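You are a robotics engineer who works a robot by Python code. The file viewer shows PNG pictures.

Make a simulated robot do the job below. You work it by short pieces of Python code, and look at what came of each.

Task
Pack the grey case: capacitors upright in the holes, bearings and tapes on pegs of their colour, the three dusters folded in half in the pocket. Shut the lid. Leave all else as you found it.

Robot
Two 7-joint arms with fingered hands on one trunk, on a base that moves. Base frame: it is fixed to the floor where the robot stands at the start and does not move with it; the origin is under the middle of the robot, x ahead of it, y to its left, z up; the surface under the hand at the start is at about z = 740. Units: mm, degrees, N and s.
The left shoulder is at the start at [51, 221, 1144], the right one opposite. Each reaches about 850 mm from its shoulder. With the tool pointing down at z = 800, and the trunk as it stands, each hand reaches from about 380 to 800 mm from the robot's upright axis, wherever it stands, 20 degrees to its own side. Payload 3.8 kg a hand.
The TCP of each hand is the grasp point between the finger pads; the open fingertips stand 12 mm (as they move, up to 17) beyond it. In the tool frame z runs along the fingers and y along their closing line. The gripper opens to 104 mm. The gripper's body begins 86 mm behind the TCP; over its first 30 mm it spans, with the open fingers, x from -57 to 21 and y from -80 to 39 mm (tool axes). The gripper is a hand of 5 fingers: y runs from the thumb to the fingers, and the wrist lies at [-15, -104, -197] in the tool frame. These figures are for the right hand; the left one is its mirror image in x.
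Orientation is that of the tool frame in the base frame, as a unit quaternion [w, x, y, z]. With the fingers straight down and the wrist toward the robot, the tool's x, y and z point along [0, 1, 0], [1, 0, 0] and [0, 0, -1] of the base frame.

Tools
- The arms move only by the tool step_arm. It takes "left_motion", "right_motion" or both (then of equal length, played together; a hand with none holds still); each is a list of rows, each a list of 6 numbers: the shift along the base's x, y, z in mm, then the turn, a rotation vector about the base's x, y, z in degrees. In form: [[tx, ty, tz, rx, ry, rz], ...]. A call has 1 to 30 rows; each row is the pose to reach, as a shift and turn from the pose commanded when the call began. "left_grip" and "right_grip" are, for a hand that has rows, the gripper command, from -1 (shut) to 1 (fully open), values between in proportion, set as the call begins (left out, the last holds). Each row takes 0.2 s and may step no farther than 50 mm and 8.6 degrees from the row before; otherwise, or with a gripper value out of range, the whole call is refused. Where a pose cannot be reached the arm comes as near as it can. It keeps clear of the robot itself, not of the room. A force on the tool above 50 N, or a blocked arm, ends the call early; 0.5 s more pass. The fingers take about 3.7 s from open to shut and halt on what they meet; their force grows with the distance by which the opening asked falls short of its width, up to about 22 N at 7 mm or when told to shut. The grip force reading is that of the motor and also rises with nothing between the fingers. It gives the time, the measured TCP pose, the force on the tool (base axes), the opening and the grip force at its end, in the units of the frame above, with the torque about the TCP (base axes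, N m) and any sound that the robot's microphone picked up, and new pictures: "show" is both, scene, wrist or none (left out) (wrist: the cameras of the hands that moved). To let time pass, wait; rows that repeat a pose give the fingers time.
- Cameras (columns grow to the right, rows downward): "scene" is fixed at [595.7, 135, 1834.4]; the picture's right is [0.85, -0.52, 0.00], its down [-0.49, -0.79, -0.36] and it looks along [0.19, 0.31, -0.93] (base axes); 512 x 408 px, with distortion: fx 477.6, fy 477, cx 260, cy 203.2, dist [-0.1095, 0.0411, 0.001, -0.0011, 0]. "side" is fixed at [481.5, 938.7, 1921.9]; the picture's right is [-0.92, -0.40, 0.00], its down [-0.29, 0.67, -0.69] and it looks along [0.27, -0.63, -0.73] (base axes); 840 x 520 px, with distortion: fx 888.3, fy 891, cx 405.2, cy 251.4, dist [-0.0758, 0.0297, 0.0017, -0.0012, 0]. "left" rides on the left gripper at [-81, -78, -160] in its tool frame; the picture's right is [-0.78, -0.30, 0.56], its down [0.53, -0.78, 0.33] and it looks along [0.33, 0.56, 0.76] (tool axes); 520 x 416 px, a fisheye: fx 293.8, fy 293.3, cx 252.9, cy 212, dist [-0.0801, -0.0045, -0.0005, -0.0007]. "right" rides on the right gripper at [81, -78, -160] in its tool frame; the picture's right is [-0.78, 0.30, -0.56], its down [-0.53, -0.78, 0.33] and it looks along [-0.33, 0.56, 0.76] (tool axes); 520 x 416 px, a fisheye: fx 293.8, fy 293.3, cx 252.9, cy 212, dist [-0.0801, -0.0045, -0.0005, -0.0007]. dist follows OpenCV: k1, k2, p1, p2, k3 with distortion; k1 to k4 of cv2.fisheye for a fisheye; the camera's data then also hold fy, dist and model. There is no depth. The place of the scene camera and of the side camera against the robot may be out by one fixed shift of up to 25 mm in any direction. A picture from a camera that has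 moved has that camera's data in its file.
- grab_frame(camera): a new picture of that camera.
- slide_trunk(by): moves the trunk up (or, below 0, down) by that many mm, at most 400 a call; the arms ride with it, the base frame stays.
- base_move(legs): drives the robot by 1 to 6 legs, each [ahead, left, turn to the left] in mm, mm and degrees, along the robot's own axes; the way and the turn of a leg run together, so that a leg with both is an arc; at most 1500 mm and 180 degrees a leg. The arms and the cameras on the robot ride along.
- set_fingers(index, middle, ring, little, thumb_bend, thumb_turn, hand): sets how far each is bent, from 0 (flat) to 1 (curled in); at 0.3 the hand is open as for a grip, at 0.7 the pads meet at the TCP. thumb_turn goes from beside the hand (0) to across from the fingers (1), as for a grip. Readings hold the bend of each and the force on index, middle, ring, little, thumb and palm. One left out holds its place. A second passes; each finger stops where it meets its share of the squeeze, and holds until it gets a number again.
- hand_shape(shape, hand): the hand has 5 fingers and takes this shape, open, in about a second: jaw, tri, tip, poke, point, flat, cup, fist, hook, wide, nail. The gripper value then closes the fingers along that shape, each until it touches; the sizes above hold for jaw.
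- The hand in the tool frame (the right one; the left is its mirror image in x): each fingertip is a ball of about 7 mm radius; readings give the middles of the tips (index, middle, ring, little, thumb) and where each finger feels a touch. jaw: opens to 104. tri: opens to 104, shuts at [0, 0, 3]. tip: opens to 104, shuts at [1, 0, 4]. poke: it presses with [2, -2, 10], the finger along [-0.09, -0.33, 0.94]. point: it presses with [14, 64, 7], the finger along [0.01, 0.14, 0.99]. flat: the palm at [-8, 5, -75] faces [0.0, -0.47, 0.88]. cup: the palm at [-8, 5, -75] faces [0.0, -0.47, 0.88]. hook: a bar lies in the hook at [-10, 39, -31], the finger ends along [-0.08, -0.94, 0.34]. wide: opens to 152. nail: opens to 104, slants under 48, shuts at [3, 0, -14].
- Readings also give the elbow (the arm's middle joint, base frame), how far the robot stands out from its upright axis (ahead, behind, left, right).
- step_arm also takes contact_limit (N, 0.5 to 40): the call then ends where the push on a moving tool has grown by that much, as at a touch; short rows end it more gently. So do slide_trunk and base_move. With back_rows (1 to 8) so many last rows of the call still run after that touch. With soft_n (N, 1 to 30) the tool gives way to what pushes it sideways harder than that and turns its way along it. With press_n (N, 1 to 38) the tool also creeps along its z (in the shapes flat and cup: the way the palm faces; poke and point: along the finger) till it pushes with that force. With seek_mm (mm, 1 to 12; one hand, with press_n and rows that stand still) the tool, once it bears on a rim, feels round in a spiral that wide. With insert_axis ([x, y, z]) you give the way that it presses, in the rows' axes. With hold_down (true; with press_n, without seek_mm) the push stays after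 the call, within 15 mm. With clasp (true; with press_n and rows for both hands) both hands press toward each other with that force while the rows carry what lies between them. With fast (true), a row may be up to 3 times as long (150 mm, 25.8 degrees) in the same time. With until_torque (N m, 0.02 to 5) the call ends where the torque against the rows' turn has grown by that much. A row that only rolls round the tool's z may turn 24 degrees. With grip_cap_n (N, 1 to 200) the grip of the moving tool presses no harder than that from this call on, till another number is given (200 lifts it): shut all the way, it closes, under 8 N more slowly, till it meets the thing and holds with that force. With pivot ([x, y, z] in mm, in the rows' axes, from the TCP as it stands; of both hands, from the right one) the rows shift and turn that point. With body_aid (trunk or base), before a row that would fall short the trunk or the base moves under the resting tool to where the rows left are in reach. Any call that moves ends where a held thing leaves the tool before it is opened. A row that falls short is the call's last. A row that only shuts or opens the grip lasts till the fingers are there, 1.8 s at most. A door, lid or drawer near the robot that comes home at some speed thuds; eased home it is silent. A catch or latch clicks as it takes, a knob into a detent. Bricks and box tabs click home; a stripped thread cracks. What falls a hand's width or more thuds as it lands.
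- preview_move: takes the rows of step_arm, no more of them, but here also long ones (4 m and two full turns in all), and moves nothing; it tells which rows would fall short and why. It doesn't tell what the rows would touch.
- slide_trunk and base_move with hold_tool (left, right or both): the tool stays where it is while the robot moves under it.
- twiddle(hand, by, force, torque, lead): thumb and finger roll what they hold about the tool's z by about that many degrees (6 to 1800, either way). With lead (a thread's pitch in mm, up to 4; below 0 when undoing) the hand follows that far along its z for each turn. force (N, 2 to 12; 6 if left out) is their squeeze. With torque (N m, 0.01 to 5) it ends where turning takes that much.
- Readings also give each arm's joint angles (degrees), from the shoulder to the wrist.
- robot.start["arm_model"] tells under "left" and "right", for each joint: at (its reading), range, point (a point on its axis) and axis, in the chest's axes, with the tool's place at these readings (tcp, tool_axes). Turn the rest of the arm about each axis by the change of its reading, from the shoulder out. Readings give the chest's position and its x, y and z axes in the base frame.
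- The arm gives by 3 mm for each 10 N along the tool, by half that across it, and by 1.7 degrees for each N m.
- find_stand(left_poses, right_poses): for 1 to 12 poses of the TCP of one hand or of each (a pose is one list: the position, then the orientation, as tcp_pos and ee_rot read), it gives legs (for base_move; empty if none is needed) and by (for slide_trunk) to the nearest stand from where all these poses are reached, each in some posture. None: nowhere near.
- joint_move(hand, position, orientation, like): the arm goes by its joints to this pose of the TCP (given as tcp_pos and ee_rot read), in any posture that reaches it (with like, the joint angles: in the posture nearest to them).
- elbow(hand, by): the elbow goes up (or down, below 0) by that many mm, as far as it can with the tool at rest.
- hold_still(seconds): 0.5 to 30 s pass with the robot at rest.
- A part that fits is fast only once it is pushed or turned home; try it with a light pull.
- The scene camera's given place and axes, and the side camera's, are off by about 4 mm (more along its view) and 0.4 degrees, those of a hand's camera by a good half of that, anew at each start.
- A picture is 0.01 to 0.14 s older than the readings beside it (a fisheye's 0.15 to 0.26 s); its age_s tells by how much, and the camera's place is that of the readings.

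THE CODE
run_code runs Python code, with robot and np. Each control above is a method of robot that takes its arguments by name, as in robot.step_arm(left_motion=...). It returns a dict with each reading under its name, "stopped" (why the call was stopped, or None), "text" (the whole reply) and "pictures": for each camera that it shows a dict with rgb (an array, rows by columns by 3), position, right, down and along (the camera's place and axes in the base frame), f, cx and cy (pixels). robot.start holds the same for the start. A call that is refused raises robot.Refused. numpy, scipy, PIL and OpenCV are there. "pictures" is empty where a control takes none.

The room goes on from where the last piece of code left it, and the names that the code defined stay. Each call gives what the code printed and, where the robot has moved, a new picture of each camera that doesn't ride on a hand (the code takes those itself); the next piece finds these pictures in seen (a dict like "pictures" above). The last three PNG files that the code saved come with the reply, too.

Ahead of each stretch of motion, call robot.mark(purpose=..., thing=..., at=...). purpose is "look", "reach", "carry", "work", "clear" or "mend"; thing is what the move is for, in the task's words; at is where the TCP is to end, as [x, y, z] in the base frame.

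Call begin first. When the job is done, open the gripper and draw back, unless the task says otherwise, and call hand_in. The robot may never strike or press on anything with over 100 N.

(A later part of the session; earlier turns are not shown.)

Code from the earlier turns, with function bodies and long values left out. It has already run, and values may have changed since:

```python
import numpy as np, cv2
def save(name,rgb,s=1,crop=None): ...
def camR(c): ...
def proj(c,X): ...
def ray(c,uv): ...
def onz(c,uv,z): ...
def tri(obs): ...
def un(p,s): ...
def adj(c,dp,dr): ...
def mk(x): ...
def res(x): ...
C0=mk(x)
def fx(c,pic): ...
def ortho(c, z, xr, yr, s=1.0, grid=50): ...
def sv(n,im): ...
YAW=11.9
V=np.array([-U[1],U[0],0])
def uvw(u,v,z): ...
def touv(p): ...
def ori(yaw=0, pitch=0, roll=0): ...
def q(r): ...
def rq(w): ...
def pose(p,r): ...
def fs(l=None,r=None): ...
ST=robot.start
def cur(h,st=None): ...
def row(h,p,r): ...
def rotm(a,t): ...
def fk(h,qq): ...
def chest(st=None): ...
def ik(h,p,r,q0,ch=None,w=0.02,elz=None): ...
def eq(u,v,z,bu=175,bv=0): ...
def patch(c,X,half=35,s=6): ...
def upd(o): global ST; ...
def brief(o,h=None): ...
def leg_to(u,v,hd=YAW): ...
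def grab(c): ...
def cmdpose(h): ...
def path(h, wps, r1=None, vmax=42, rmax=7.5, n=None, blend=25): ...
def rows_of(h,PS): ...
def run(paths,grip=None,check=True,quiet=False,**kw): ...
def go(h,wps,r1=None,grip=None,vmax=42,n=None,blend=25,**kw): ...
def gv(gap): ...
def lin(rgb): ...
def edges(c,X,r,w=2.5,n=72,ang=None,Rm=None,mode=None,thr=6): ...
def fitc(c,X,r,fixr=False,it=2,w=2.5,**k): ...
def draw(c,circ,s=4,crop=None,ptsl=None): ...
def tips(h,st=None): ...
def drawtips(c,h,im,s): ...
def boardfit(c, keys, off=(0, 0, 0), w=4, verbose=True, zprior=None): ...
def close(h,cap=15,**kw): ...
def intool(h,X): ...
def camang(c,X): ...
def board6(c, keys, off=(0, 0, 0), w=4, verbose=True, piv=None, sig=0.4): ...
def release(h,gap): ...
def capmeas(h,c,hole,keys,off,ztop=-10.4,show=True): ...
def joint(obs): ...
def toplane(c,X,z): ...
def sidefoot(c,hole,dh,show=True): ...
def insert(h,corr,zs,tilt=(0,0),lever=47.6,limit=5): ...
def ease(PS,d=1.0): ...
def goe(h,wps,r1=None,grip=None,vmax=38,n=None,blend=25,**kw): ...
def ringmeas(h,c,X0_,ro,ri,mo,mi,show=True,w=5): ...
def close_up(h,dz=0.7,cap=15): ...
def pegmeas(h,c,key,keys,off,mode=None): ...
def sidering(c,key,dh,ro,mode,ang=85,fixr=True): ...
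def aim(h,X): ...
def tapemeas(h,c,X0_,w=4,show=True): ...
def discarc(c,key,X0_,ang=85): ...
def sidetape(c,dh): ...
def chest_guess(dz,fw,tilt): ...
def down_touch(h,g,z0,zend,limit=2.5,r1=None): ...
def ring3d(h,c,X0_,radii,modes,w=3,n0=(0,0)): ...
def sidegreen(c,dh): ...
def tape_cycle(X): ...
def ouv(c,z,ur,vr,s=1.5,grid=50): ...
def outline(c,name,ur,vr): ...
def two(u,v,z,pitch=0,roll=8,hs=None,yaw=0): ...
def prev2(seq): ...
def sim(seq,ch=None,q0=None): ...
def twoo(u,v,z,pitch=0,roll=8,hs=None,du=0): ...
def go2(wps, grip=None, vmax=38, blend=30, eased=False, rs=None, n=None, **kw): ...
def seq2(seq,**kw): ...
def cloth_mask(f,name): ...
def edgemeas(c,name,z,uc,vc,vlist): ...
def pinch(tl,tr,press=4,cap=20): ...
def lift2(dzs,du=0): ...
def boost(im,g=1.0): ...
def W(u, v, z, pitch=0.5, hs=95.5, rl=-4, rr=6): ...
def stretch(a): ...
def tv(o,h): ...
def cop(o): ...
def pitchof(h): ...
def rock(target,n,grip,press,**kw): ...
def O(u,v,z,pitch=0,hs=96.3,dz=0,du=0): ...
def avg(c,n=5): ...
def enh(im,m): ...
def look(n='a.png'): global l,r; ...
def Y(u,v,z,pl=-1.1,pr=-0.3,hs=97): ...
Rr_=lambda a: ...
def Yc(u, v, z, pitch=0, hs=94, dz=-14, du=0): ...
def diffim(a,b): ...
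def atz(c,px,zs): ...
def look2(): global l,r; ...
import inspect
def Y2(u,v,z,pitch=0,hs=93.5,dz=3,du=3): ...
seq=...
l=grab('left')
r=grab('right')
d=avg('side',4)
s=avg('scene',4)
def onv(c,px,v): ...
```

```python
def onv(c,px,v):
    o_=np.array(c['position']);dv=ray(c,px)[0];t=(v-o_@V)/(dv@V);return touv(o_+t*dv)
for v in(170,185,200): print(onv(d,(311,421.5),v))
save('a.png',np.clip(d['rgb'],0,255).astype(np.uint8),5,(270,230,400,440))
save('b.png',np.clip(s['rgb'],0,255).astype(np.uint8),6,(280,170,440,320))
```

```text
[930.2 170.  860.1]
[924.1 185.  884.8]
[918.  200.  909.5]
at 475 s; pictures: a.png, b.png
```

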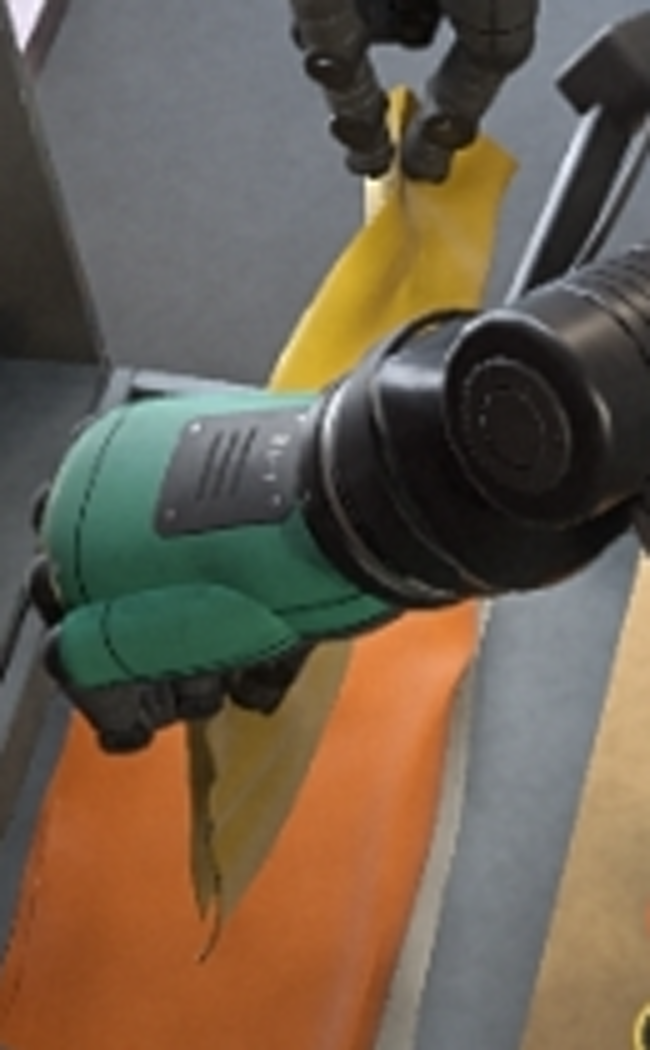

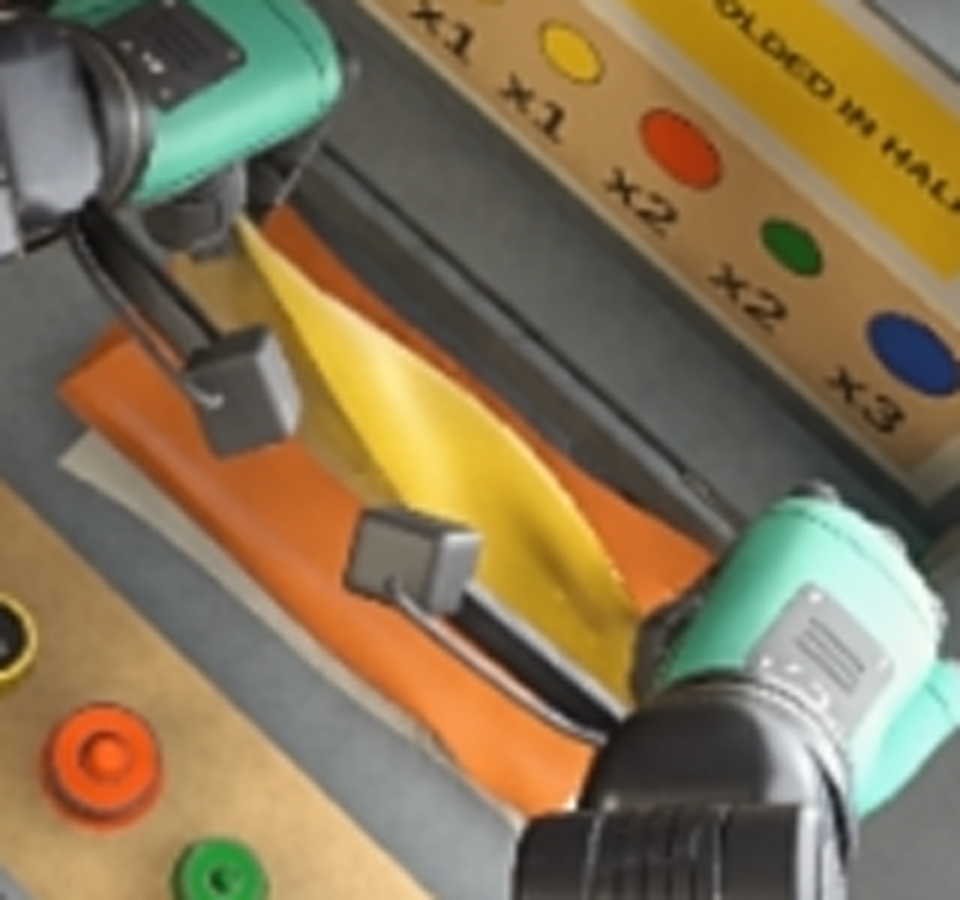

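```python
L=avg('left',5);Rr=avg('right',5)
def gam(x,g=0.7): return (255*(np.clip(x,0,255)/255)**g).astype(np.uint8)
save('a.png',gam(L['rgb']),4.5,(220,100,520,330))
save('b.png',gam(Rr['rgb']),4.5,(0,90,290,340))
for c in(L,Rr,d,s): print(touv(np.array(c['position'])))
for h in('left','right'): print(np.round([touv(x) for x in tips(h)],1)[[0,4]])
```

```text
[ 832.3   88.6 1137. ]
[ 830.7   29.5 1138.5]
[ 670.6  806.4 1909.6]
[ 618.6   -3.2 1826.7]
[[922.8 149.4 970.7]
 [909.7 151.1 969.2]]
[[925.9 -30.5 975.5]
 [913.4 -34.4 974. ]]
at 475 s; pictures: a.png, b.png
```

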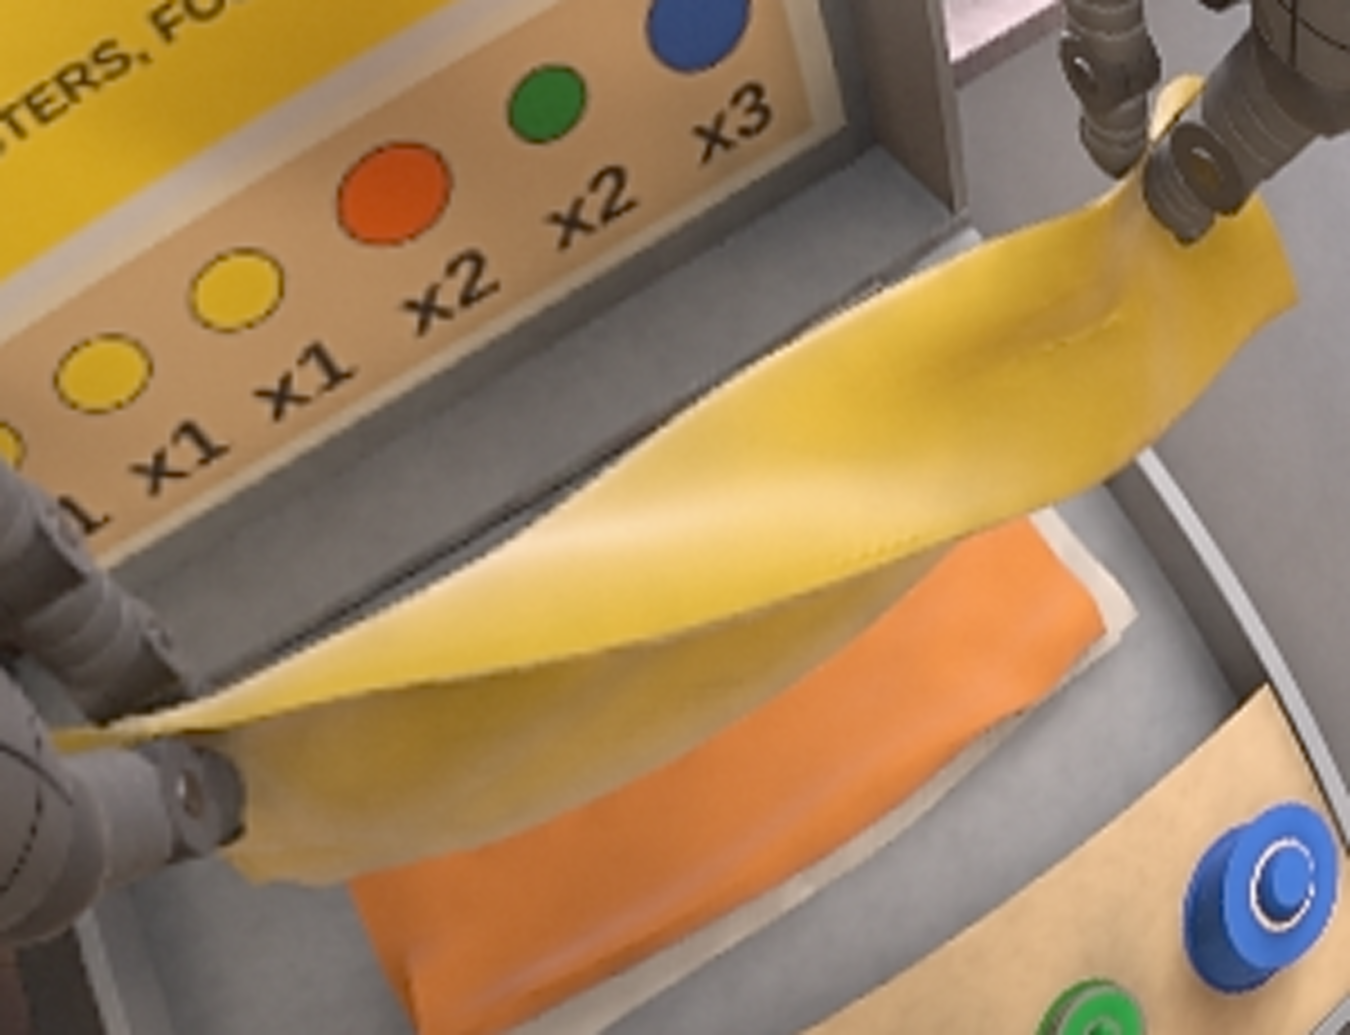

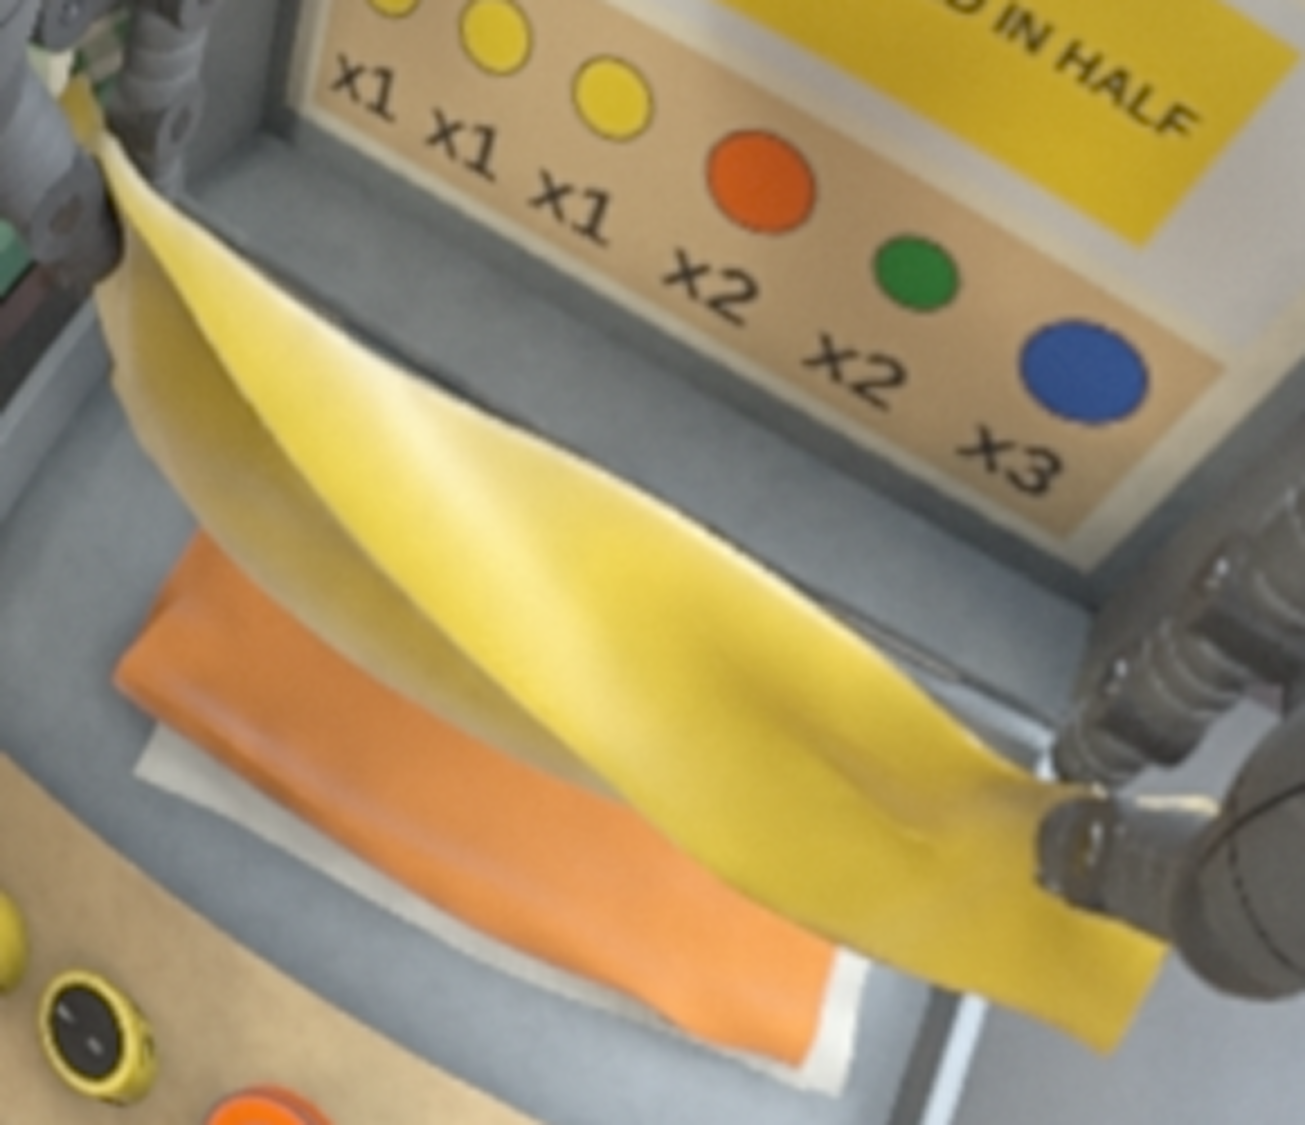

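```python
robot.mark(purpose='mend',thing='yellow duster',at=Y2(890,-262,800)['right'][0].tolist())
o=seq2([Y2(860,-150,978,7),Y2(760,-255,965,8),Y2(670,-262,925,8),Y2(690,-262,890,8)],vmax=34,blend=45,eased=True)
l=grab('left');r=grab('right');d=grab('side');s=grab('scene')
save('b.png',np.hstack([l['rgb'],r['rgb']]),1.4)
save('a.png',d['rgb'],3,(340,130,660,380))
```

```text
t=478.4 stop=None
 left uvz [ 689.5 -168.6  889.8] F [0.1, 0.4, -0.4] gap 0.0 gf 12.0 ff [0.0, 0.1, 0.0, 0.0, 0.0, 0.1] j [120, 7, -86, 110, 58, -95, 102]
 right uvz [ 691.9 -355.4  893.7] F [0.2, -0.8, -0.4] gap 0.0 gf 12.1 ff [0.0, 0.0, 0.0, 0.1, 0.1, 0.0] j [96, 106, -63, 137, -99, 57, -140]
 elbows [ 611.9  192.9 1059.1] [ 273.7 -543.1 1026.1]
at 479 s; pictures: scene, side, b.png, a.png
```

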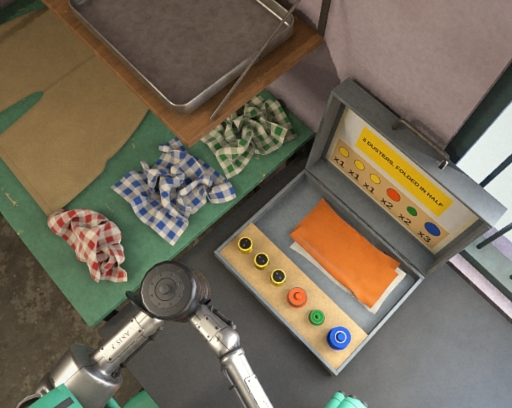

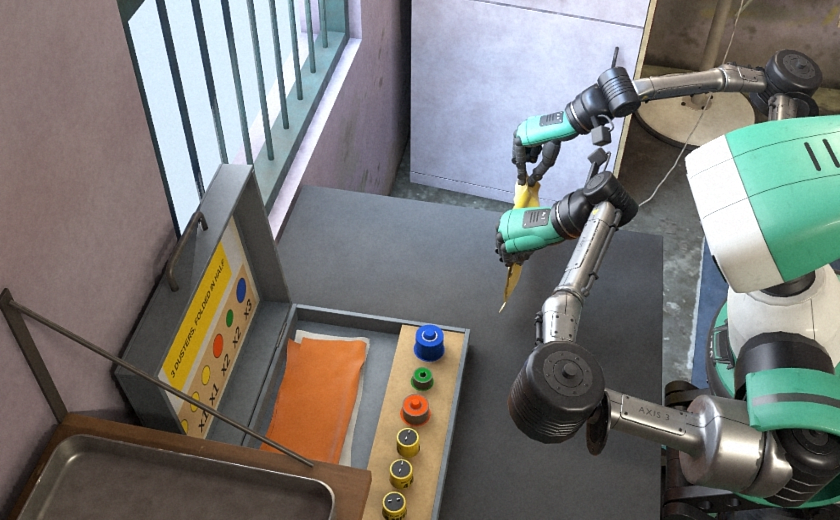

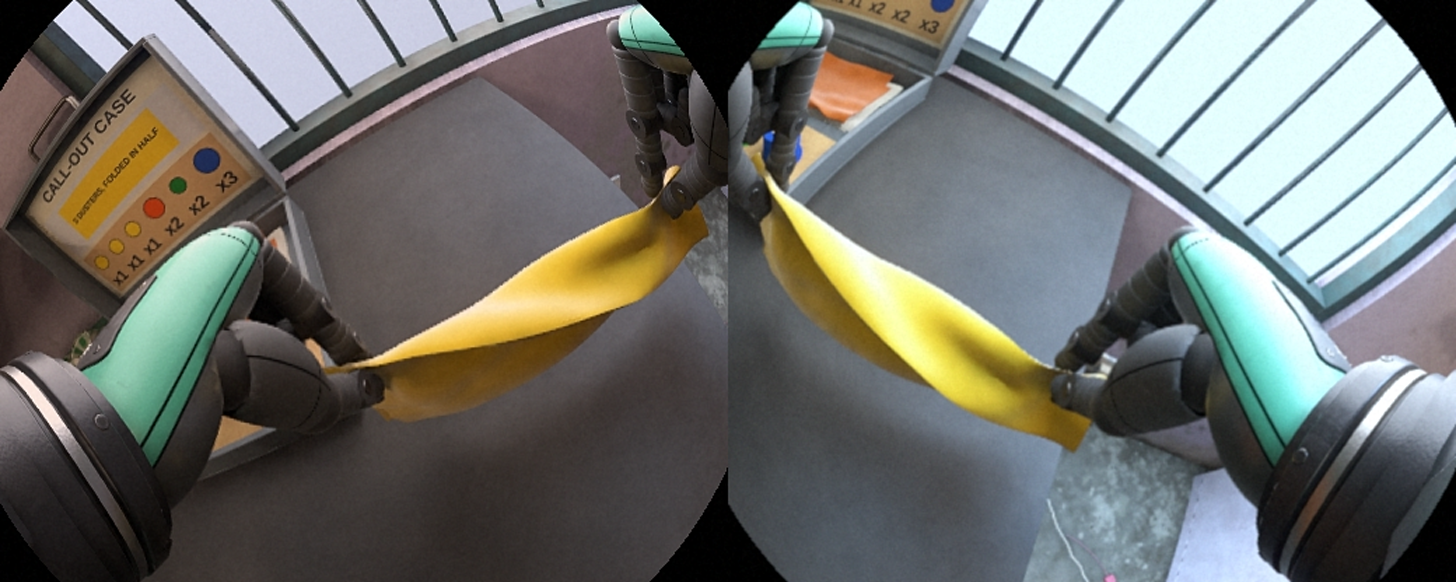

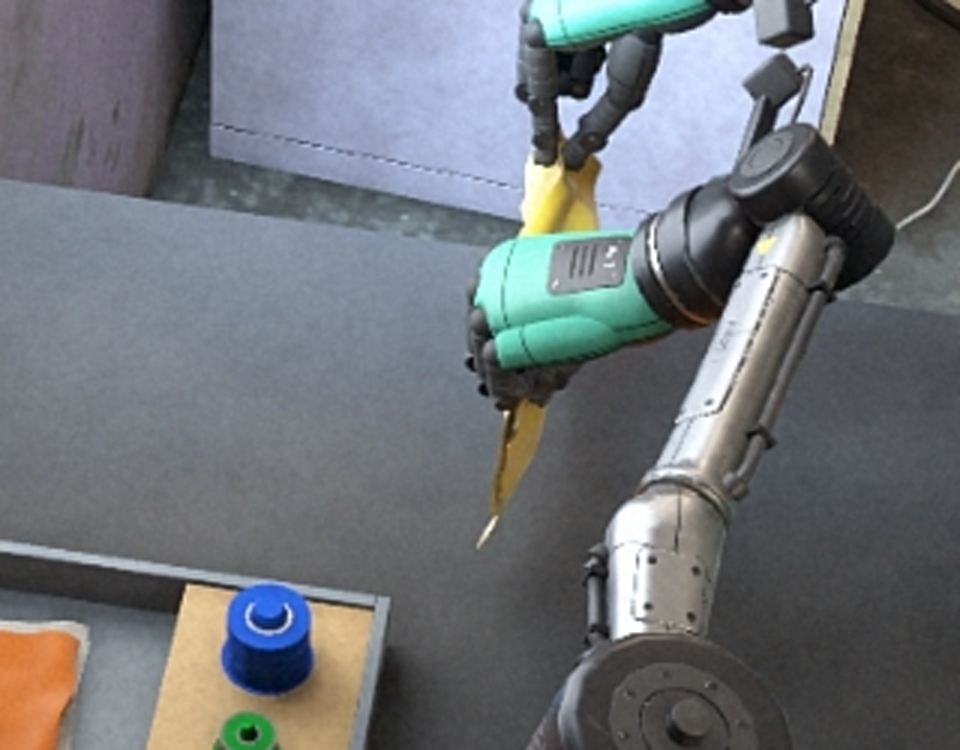

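```python
for v in(-150,-140,-130): print(onv(d,(499.3,312.3),v),onv(d,(504,302),v))
robot.mark(purpose='mend',thing='yellow duster',at=Y2(880,-262,815)['right'][0].tolist())
o=seq2([Y2(760,-262,860,8),Y2(880,-262,815,8)],vmax=22,blend=30)
l=grab('left');r=grab('right');d=grab('side');s=grab('scene')
save('b.png',np.hstack([l['rgb'],r['rgb']]),1.4)
save('a.png',d['rgb'],3,(280,130,600,380))
```

```text
[ 702.7 -150.   773.2] [ 697.2 -150.   800.8]
[ 702.4 -140.   785.1] [ 696.9 -140.   812.4]
[ 702. -130.  797.] [ 696.6 -130.   824. ]
t=481.6 stop=None
 left uvz [ 879.7 -168.5  814.6] F [0.1, 0.2, -0.6] gap 0.0 gf 11.8 ff [0.1, 0.0, 0.0, 0.0, 0.0, 0.1] j [111, 2, -93, 72, 52, -70, 80]
 right uvz [ 882.6 -355.1  818.2] F [0.2, -0.4, 0.1] gap 0.0 gf 12.2 ff [0.0, 0.0, 0.0, 0.1, 0.1, 0.1] j [89, 69, -66, 98, -115, 54, -145]
 elbows [ 616.7  167.4 1009.1] [ 448.9 -517.8  967.9]
at 482 s; pictures: scene, side, b.png, a.png
```

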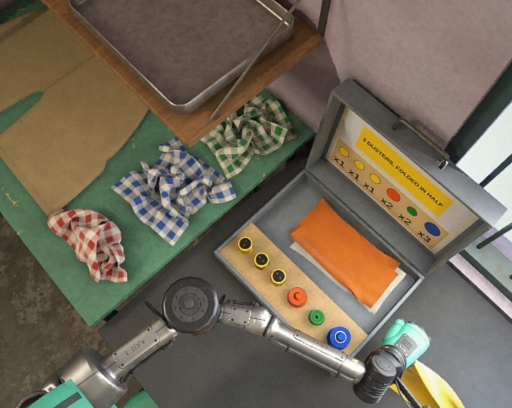

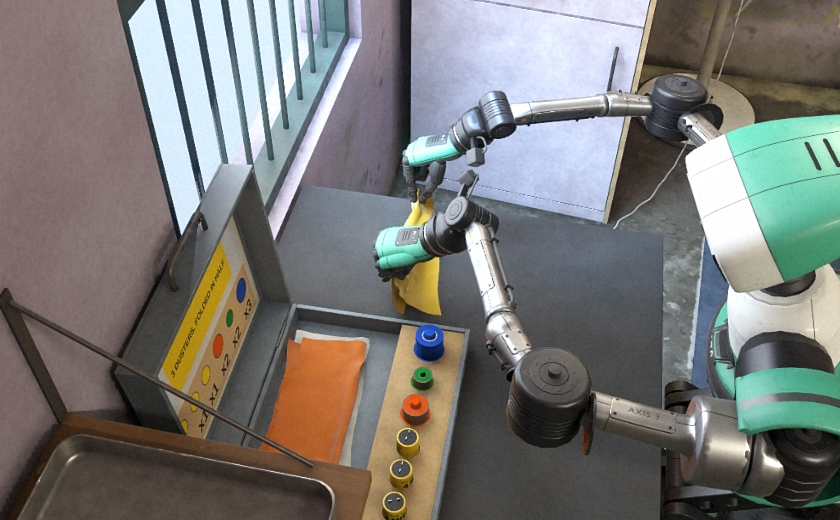

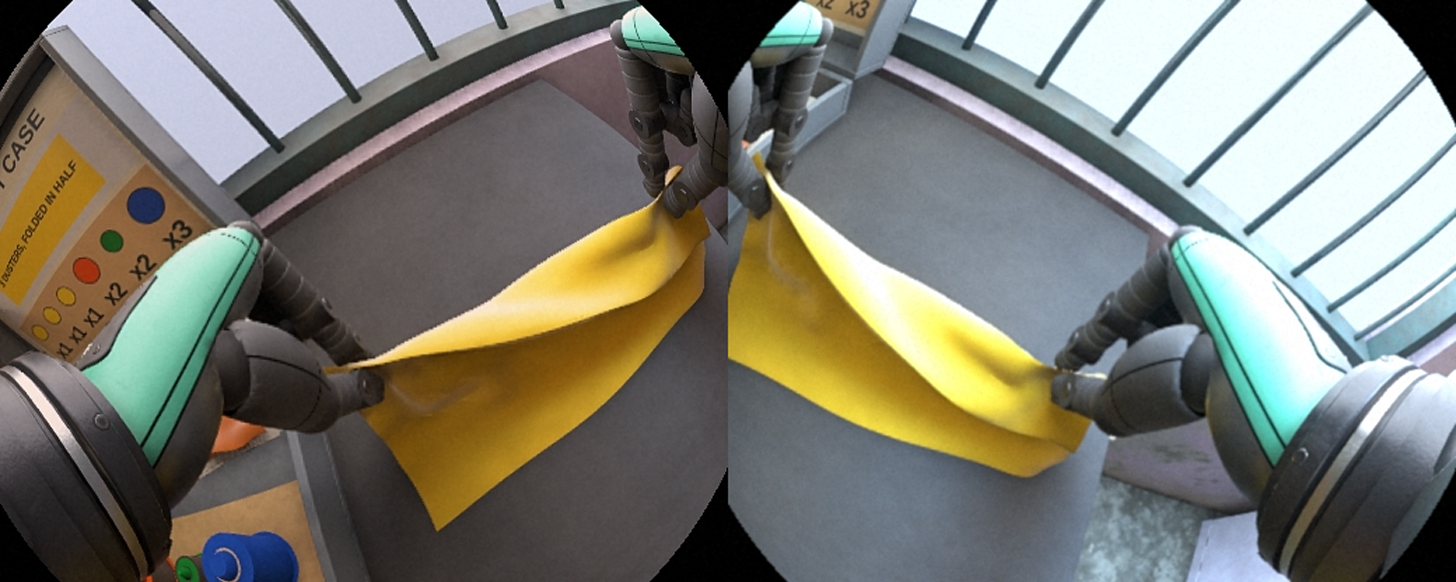

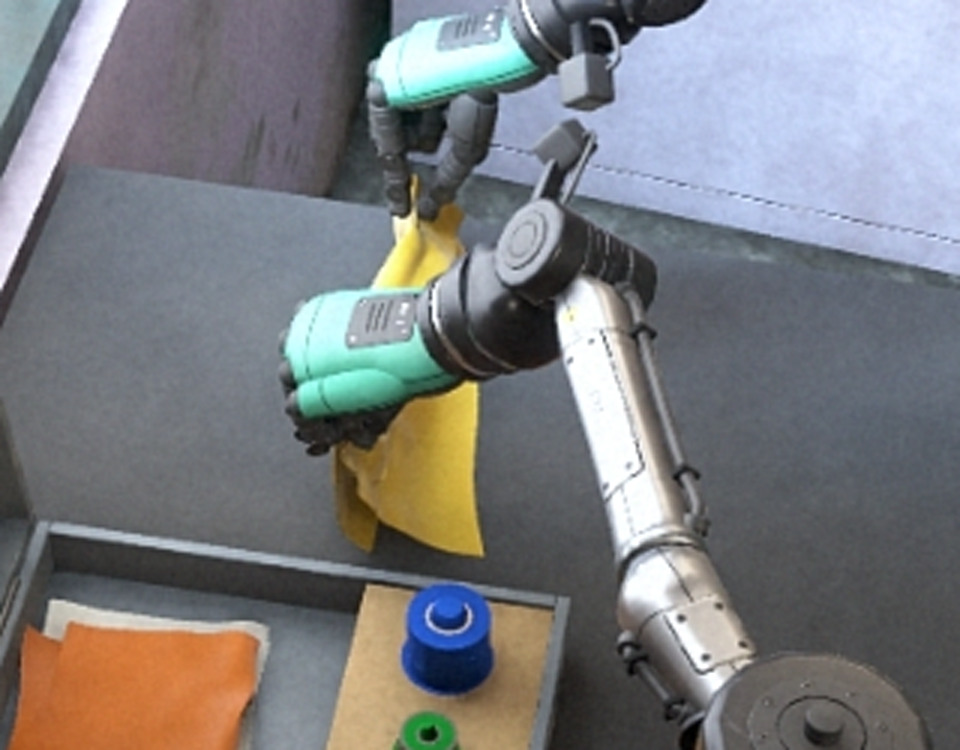

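```python
def look3(ur=(760,980),vr=(-420,-100),s=3.2):
    global l,r
    L=avg('left',2);Rr=avg('right',2);out=[]
    for c,z in((L,739.5),(Rr,742.5)):
        im,us,vs=ouv(c,z,ur,vr,s)
        out.append(gam(im,0.8))
    sv('a.png',np.vstack(out));l,r=L,Rr
    save('b.png',gam(np.hstack([L['rgb'],Rr['rgb']]),0.8),1.6)
look3()
```

```text
at 482 s; pictures: a.png, b.png
```

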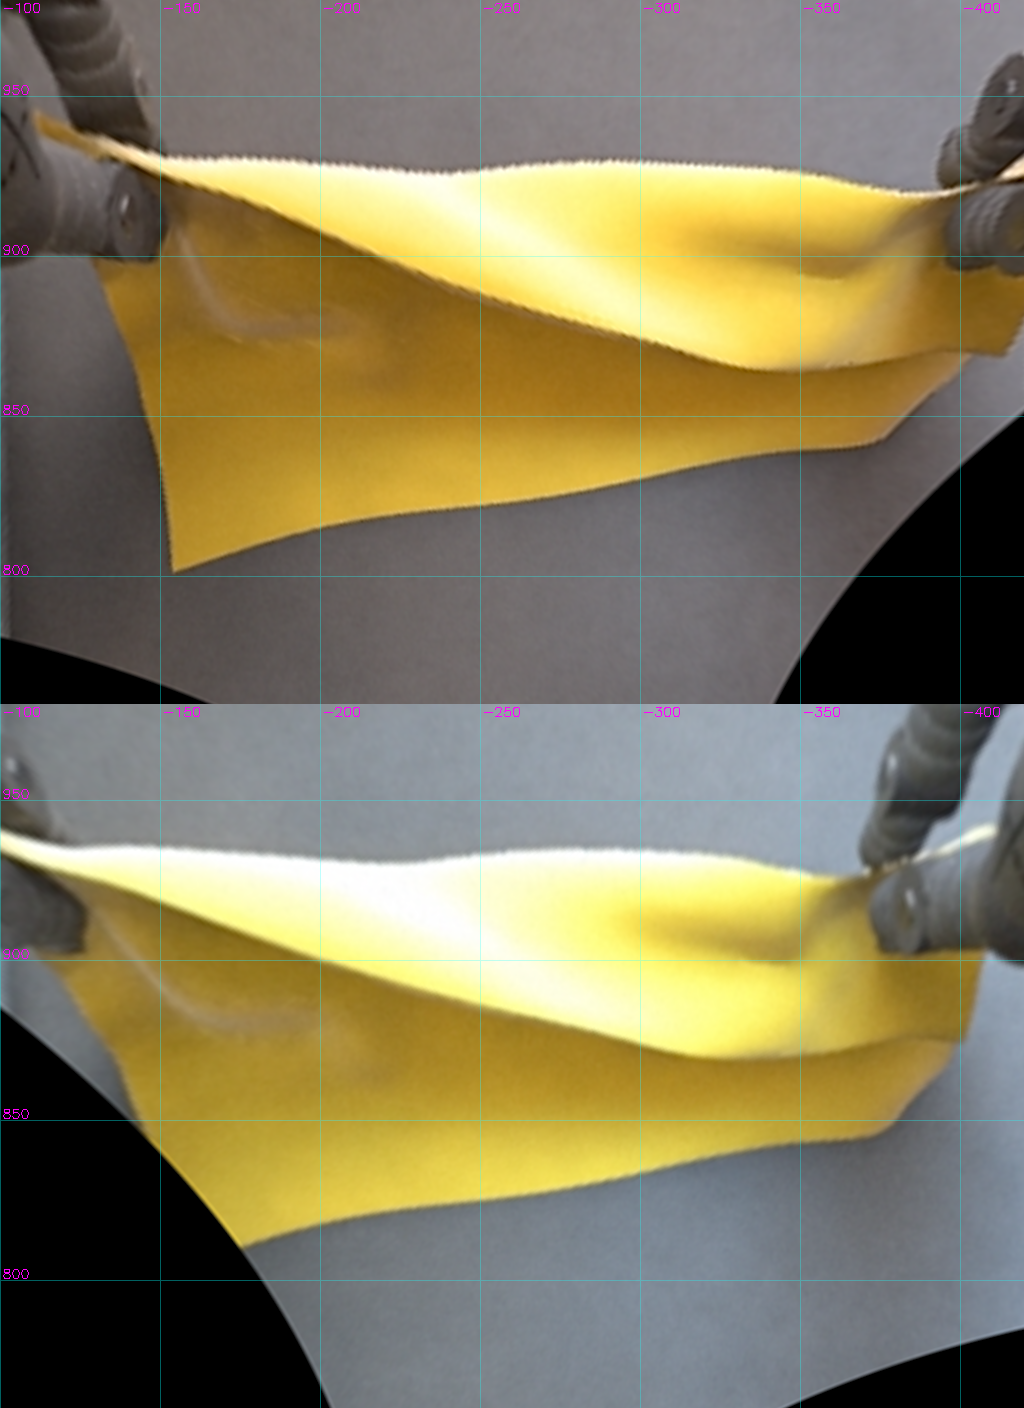

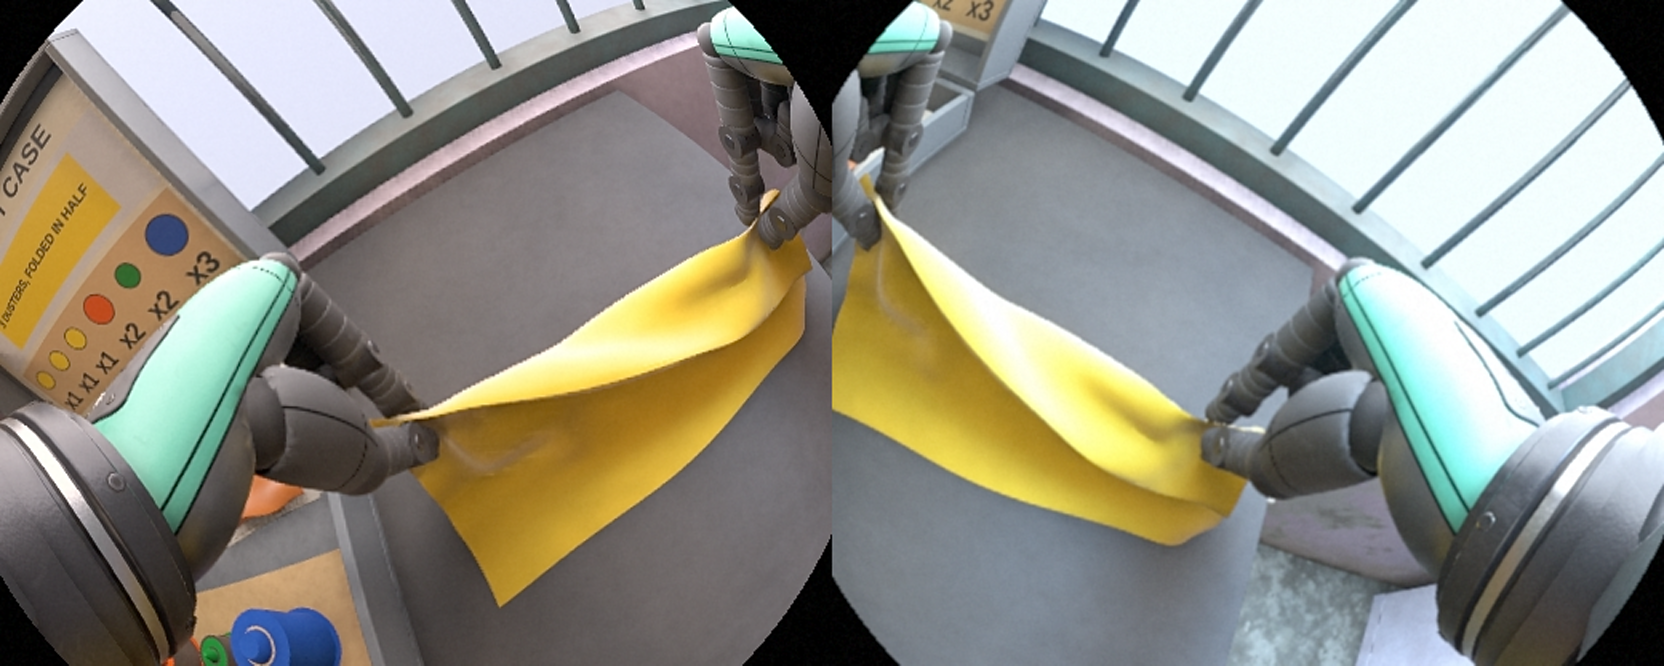

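```python
robot.mark(purpose='mend',thing='yellow duster',at=Y2(960,-262,772)['right'][0].tolist())
sq=[Y2(925,-262,795,9),Y2(962,-262,774,10)]
prev2(sq)
o=seq2(sq,vmax=16,blend=20)
look3((800,1020))
d=grab('side');save('c.png',d['rgb'],4,(280,160,500,350))
```

```text
['every row is in reach']
t=483.5 stop=None
 left uvz [ 961.9 -168.3  773.8] F [0.3, 0.4, -0.6] gap 0.0 gf 11.7 ff [0.0, 0.0, 0.0, 0.0, 0.0, 0.0] j [104, -10, -91, 42, 49, -57, 67]
 right uvz [ 964.7 -355.1  777.9] F [0.0, -0.9, -0.2] gap 0.0 gf 12.2 ff [0.0, 0.1, 0.0, 0.0, 0.0, 0.0] j [90, 54, -70, 76, -115, 46, -154]
 elbows [606.3 108.3 975. ] [ 510.3 -474.2  948.1]
at 484 s; pictures: scene, side, a.png, b.png, c.png
```

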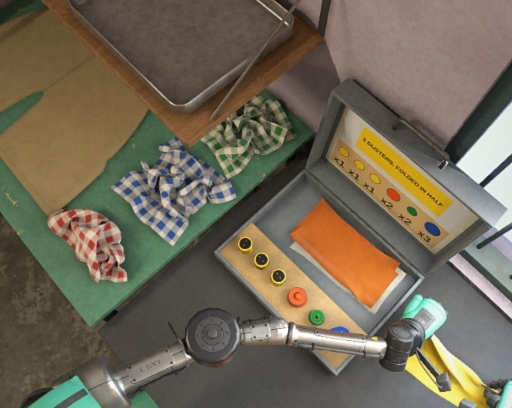

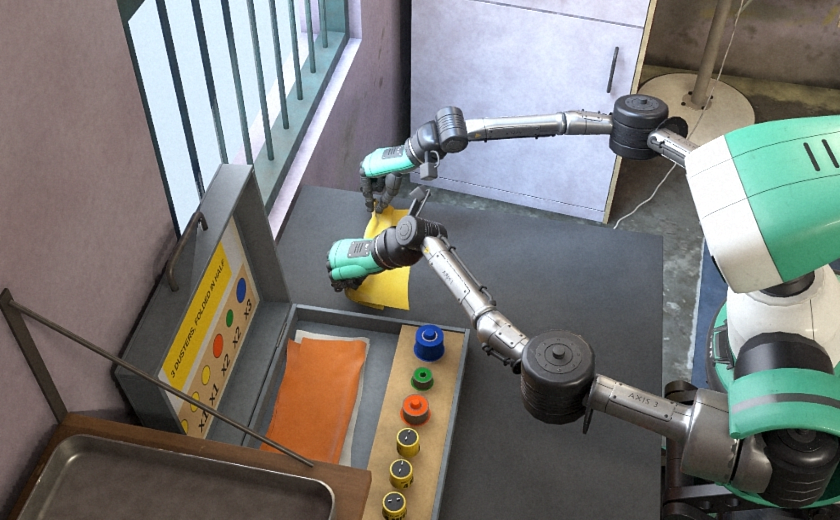

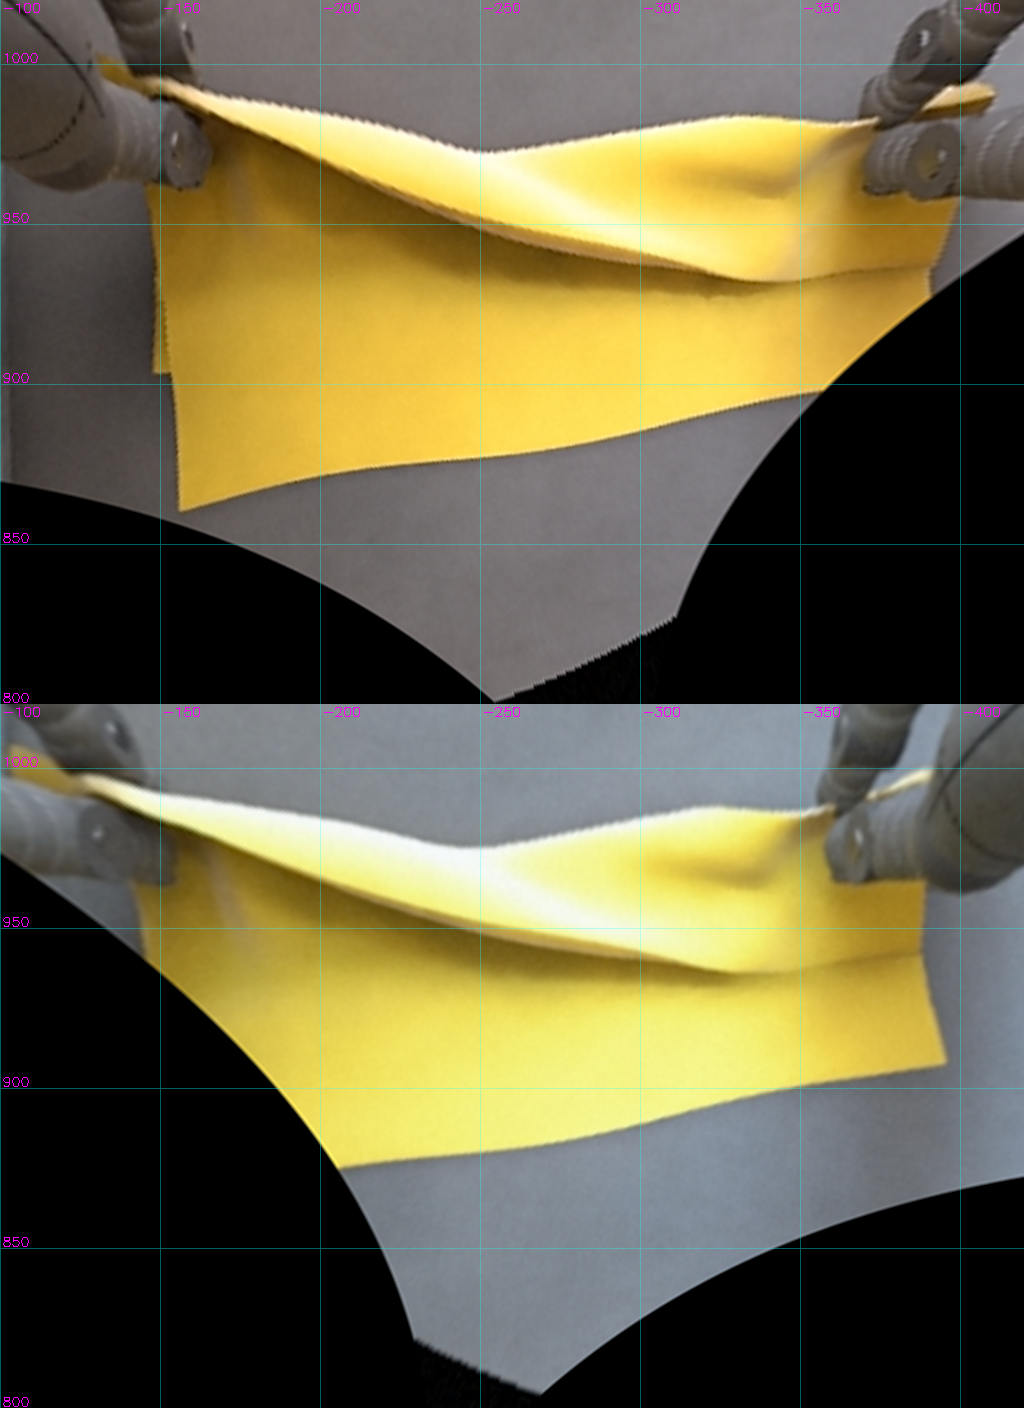

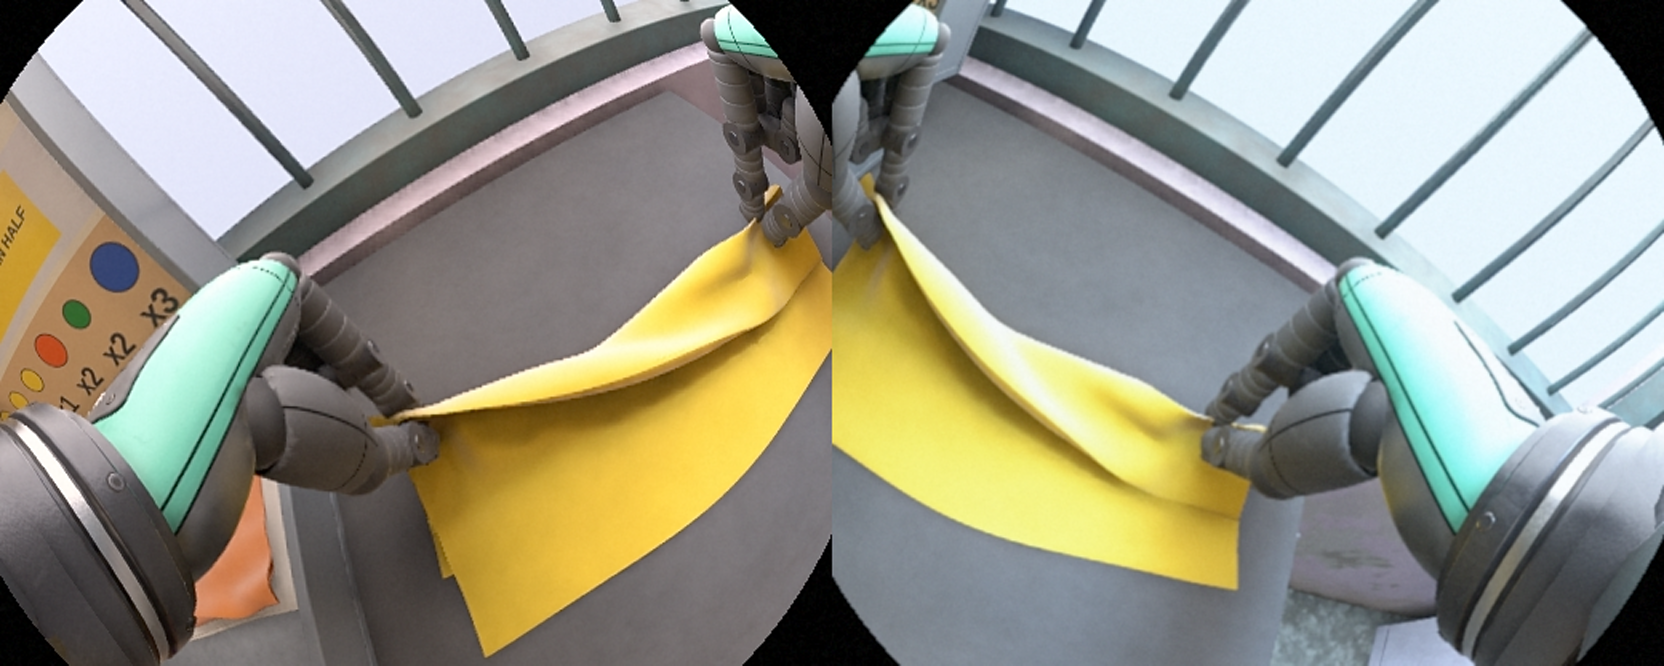

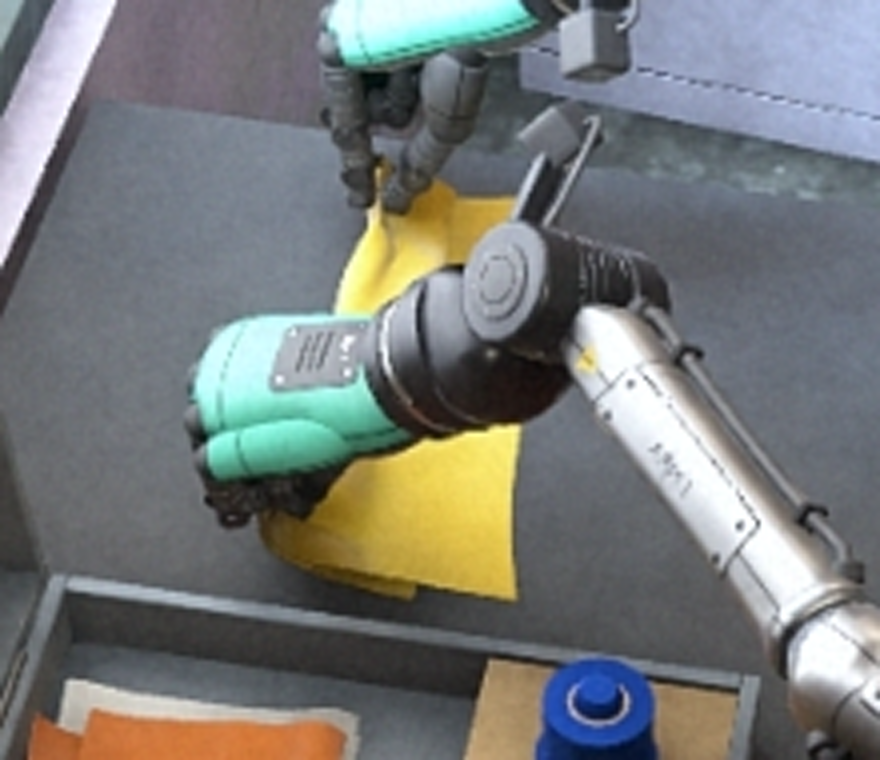

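```python
robot.mark(purpose='clear',thing='yellow duster',at=uvw(925,-360,835).tolist())
s0=Y2(966,-262,772,6)
PS={h:[s0[h]]*4 for h in s0}
o=run(PS,grip=gv(30))
wl=[uvw(968,-168.5,810),uvw(930,-172,835),uvw(895,-175,835)];wr=[uvw(971,-355.5,813),uvw(945,-360,838),uvw(925,-362,838)]
o=go2({'left':wl,'right':wr},rs={'left':ori(YAW+5,0,-6),'right':ori(YAW+5,0,6)},vmax=25,blend=20)
look3((820,1040))
d=grab('side');save('c.png',d['rgb'],4,(280,160,500,350))
```

```text
t=484.8 stop=None
 left uvz [ 965.6 -168.2  772.2] F [0.1, 0.2, -0.6] gap 32.0 gf 0.0 ff [0.0, 0.0, 0.0, 0.0, 0.0, 0.1] j [104, -15, -88, 31, 54, -56, 58]
 right uvz [ 968.4 -355.3  775. ] F [0.7, -0.9, 0.1] gap 30.6 gf 0.1 ff [0.0, 0.0, 0.0, 0.0, 0.0, 0.0] j [92, 51, -70, 71, -112, 50, -157]
t=486.5 stop=None
 left uvz [ 895.5 -174.4  835.1] F [0.4, -0.1, -0.7] gap 32.0 gf 0.2 ff [0.0, 0.0, 0.0, 0.1, 0.0, 0.1] j [110, -5, -86, 58, 56, -75, 73]
 right uvz [ 924.6 -361.9  838.4] F [0.6, -0.7, 0.8] gap 30.6 gf 0.0 ff [0.0, 0.1, 0.0, 0.0, 0.1, 0.0] j [97, 56, -67, 77, -104, 64, -164]
 elbows [ 612.1  130.5 1009. ] [ 506.6 -480.8  975.1]
at 486 s; pictures: scene, side, a.png, b.png, c.png
```

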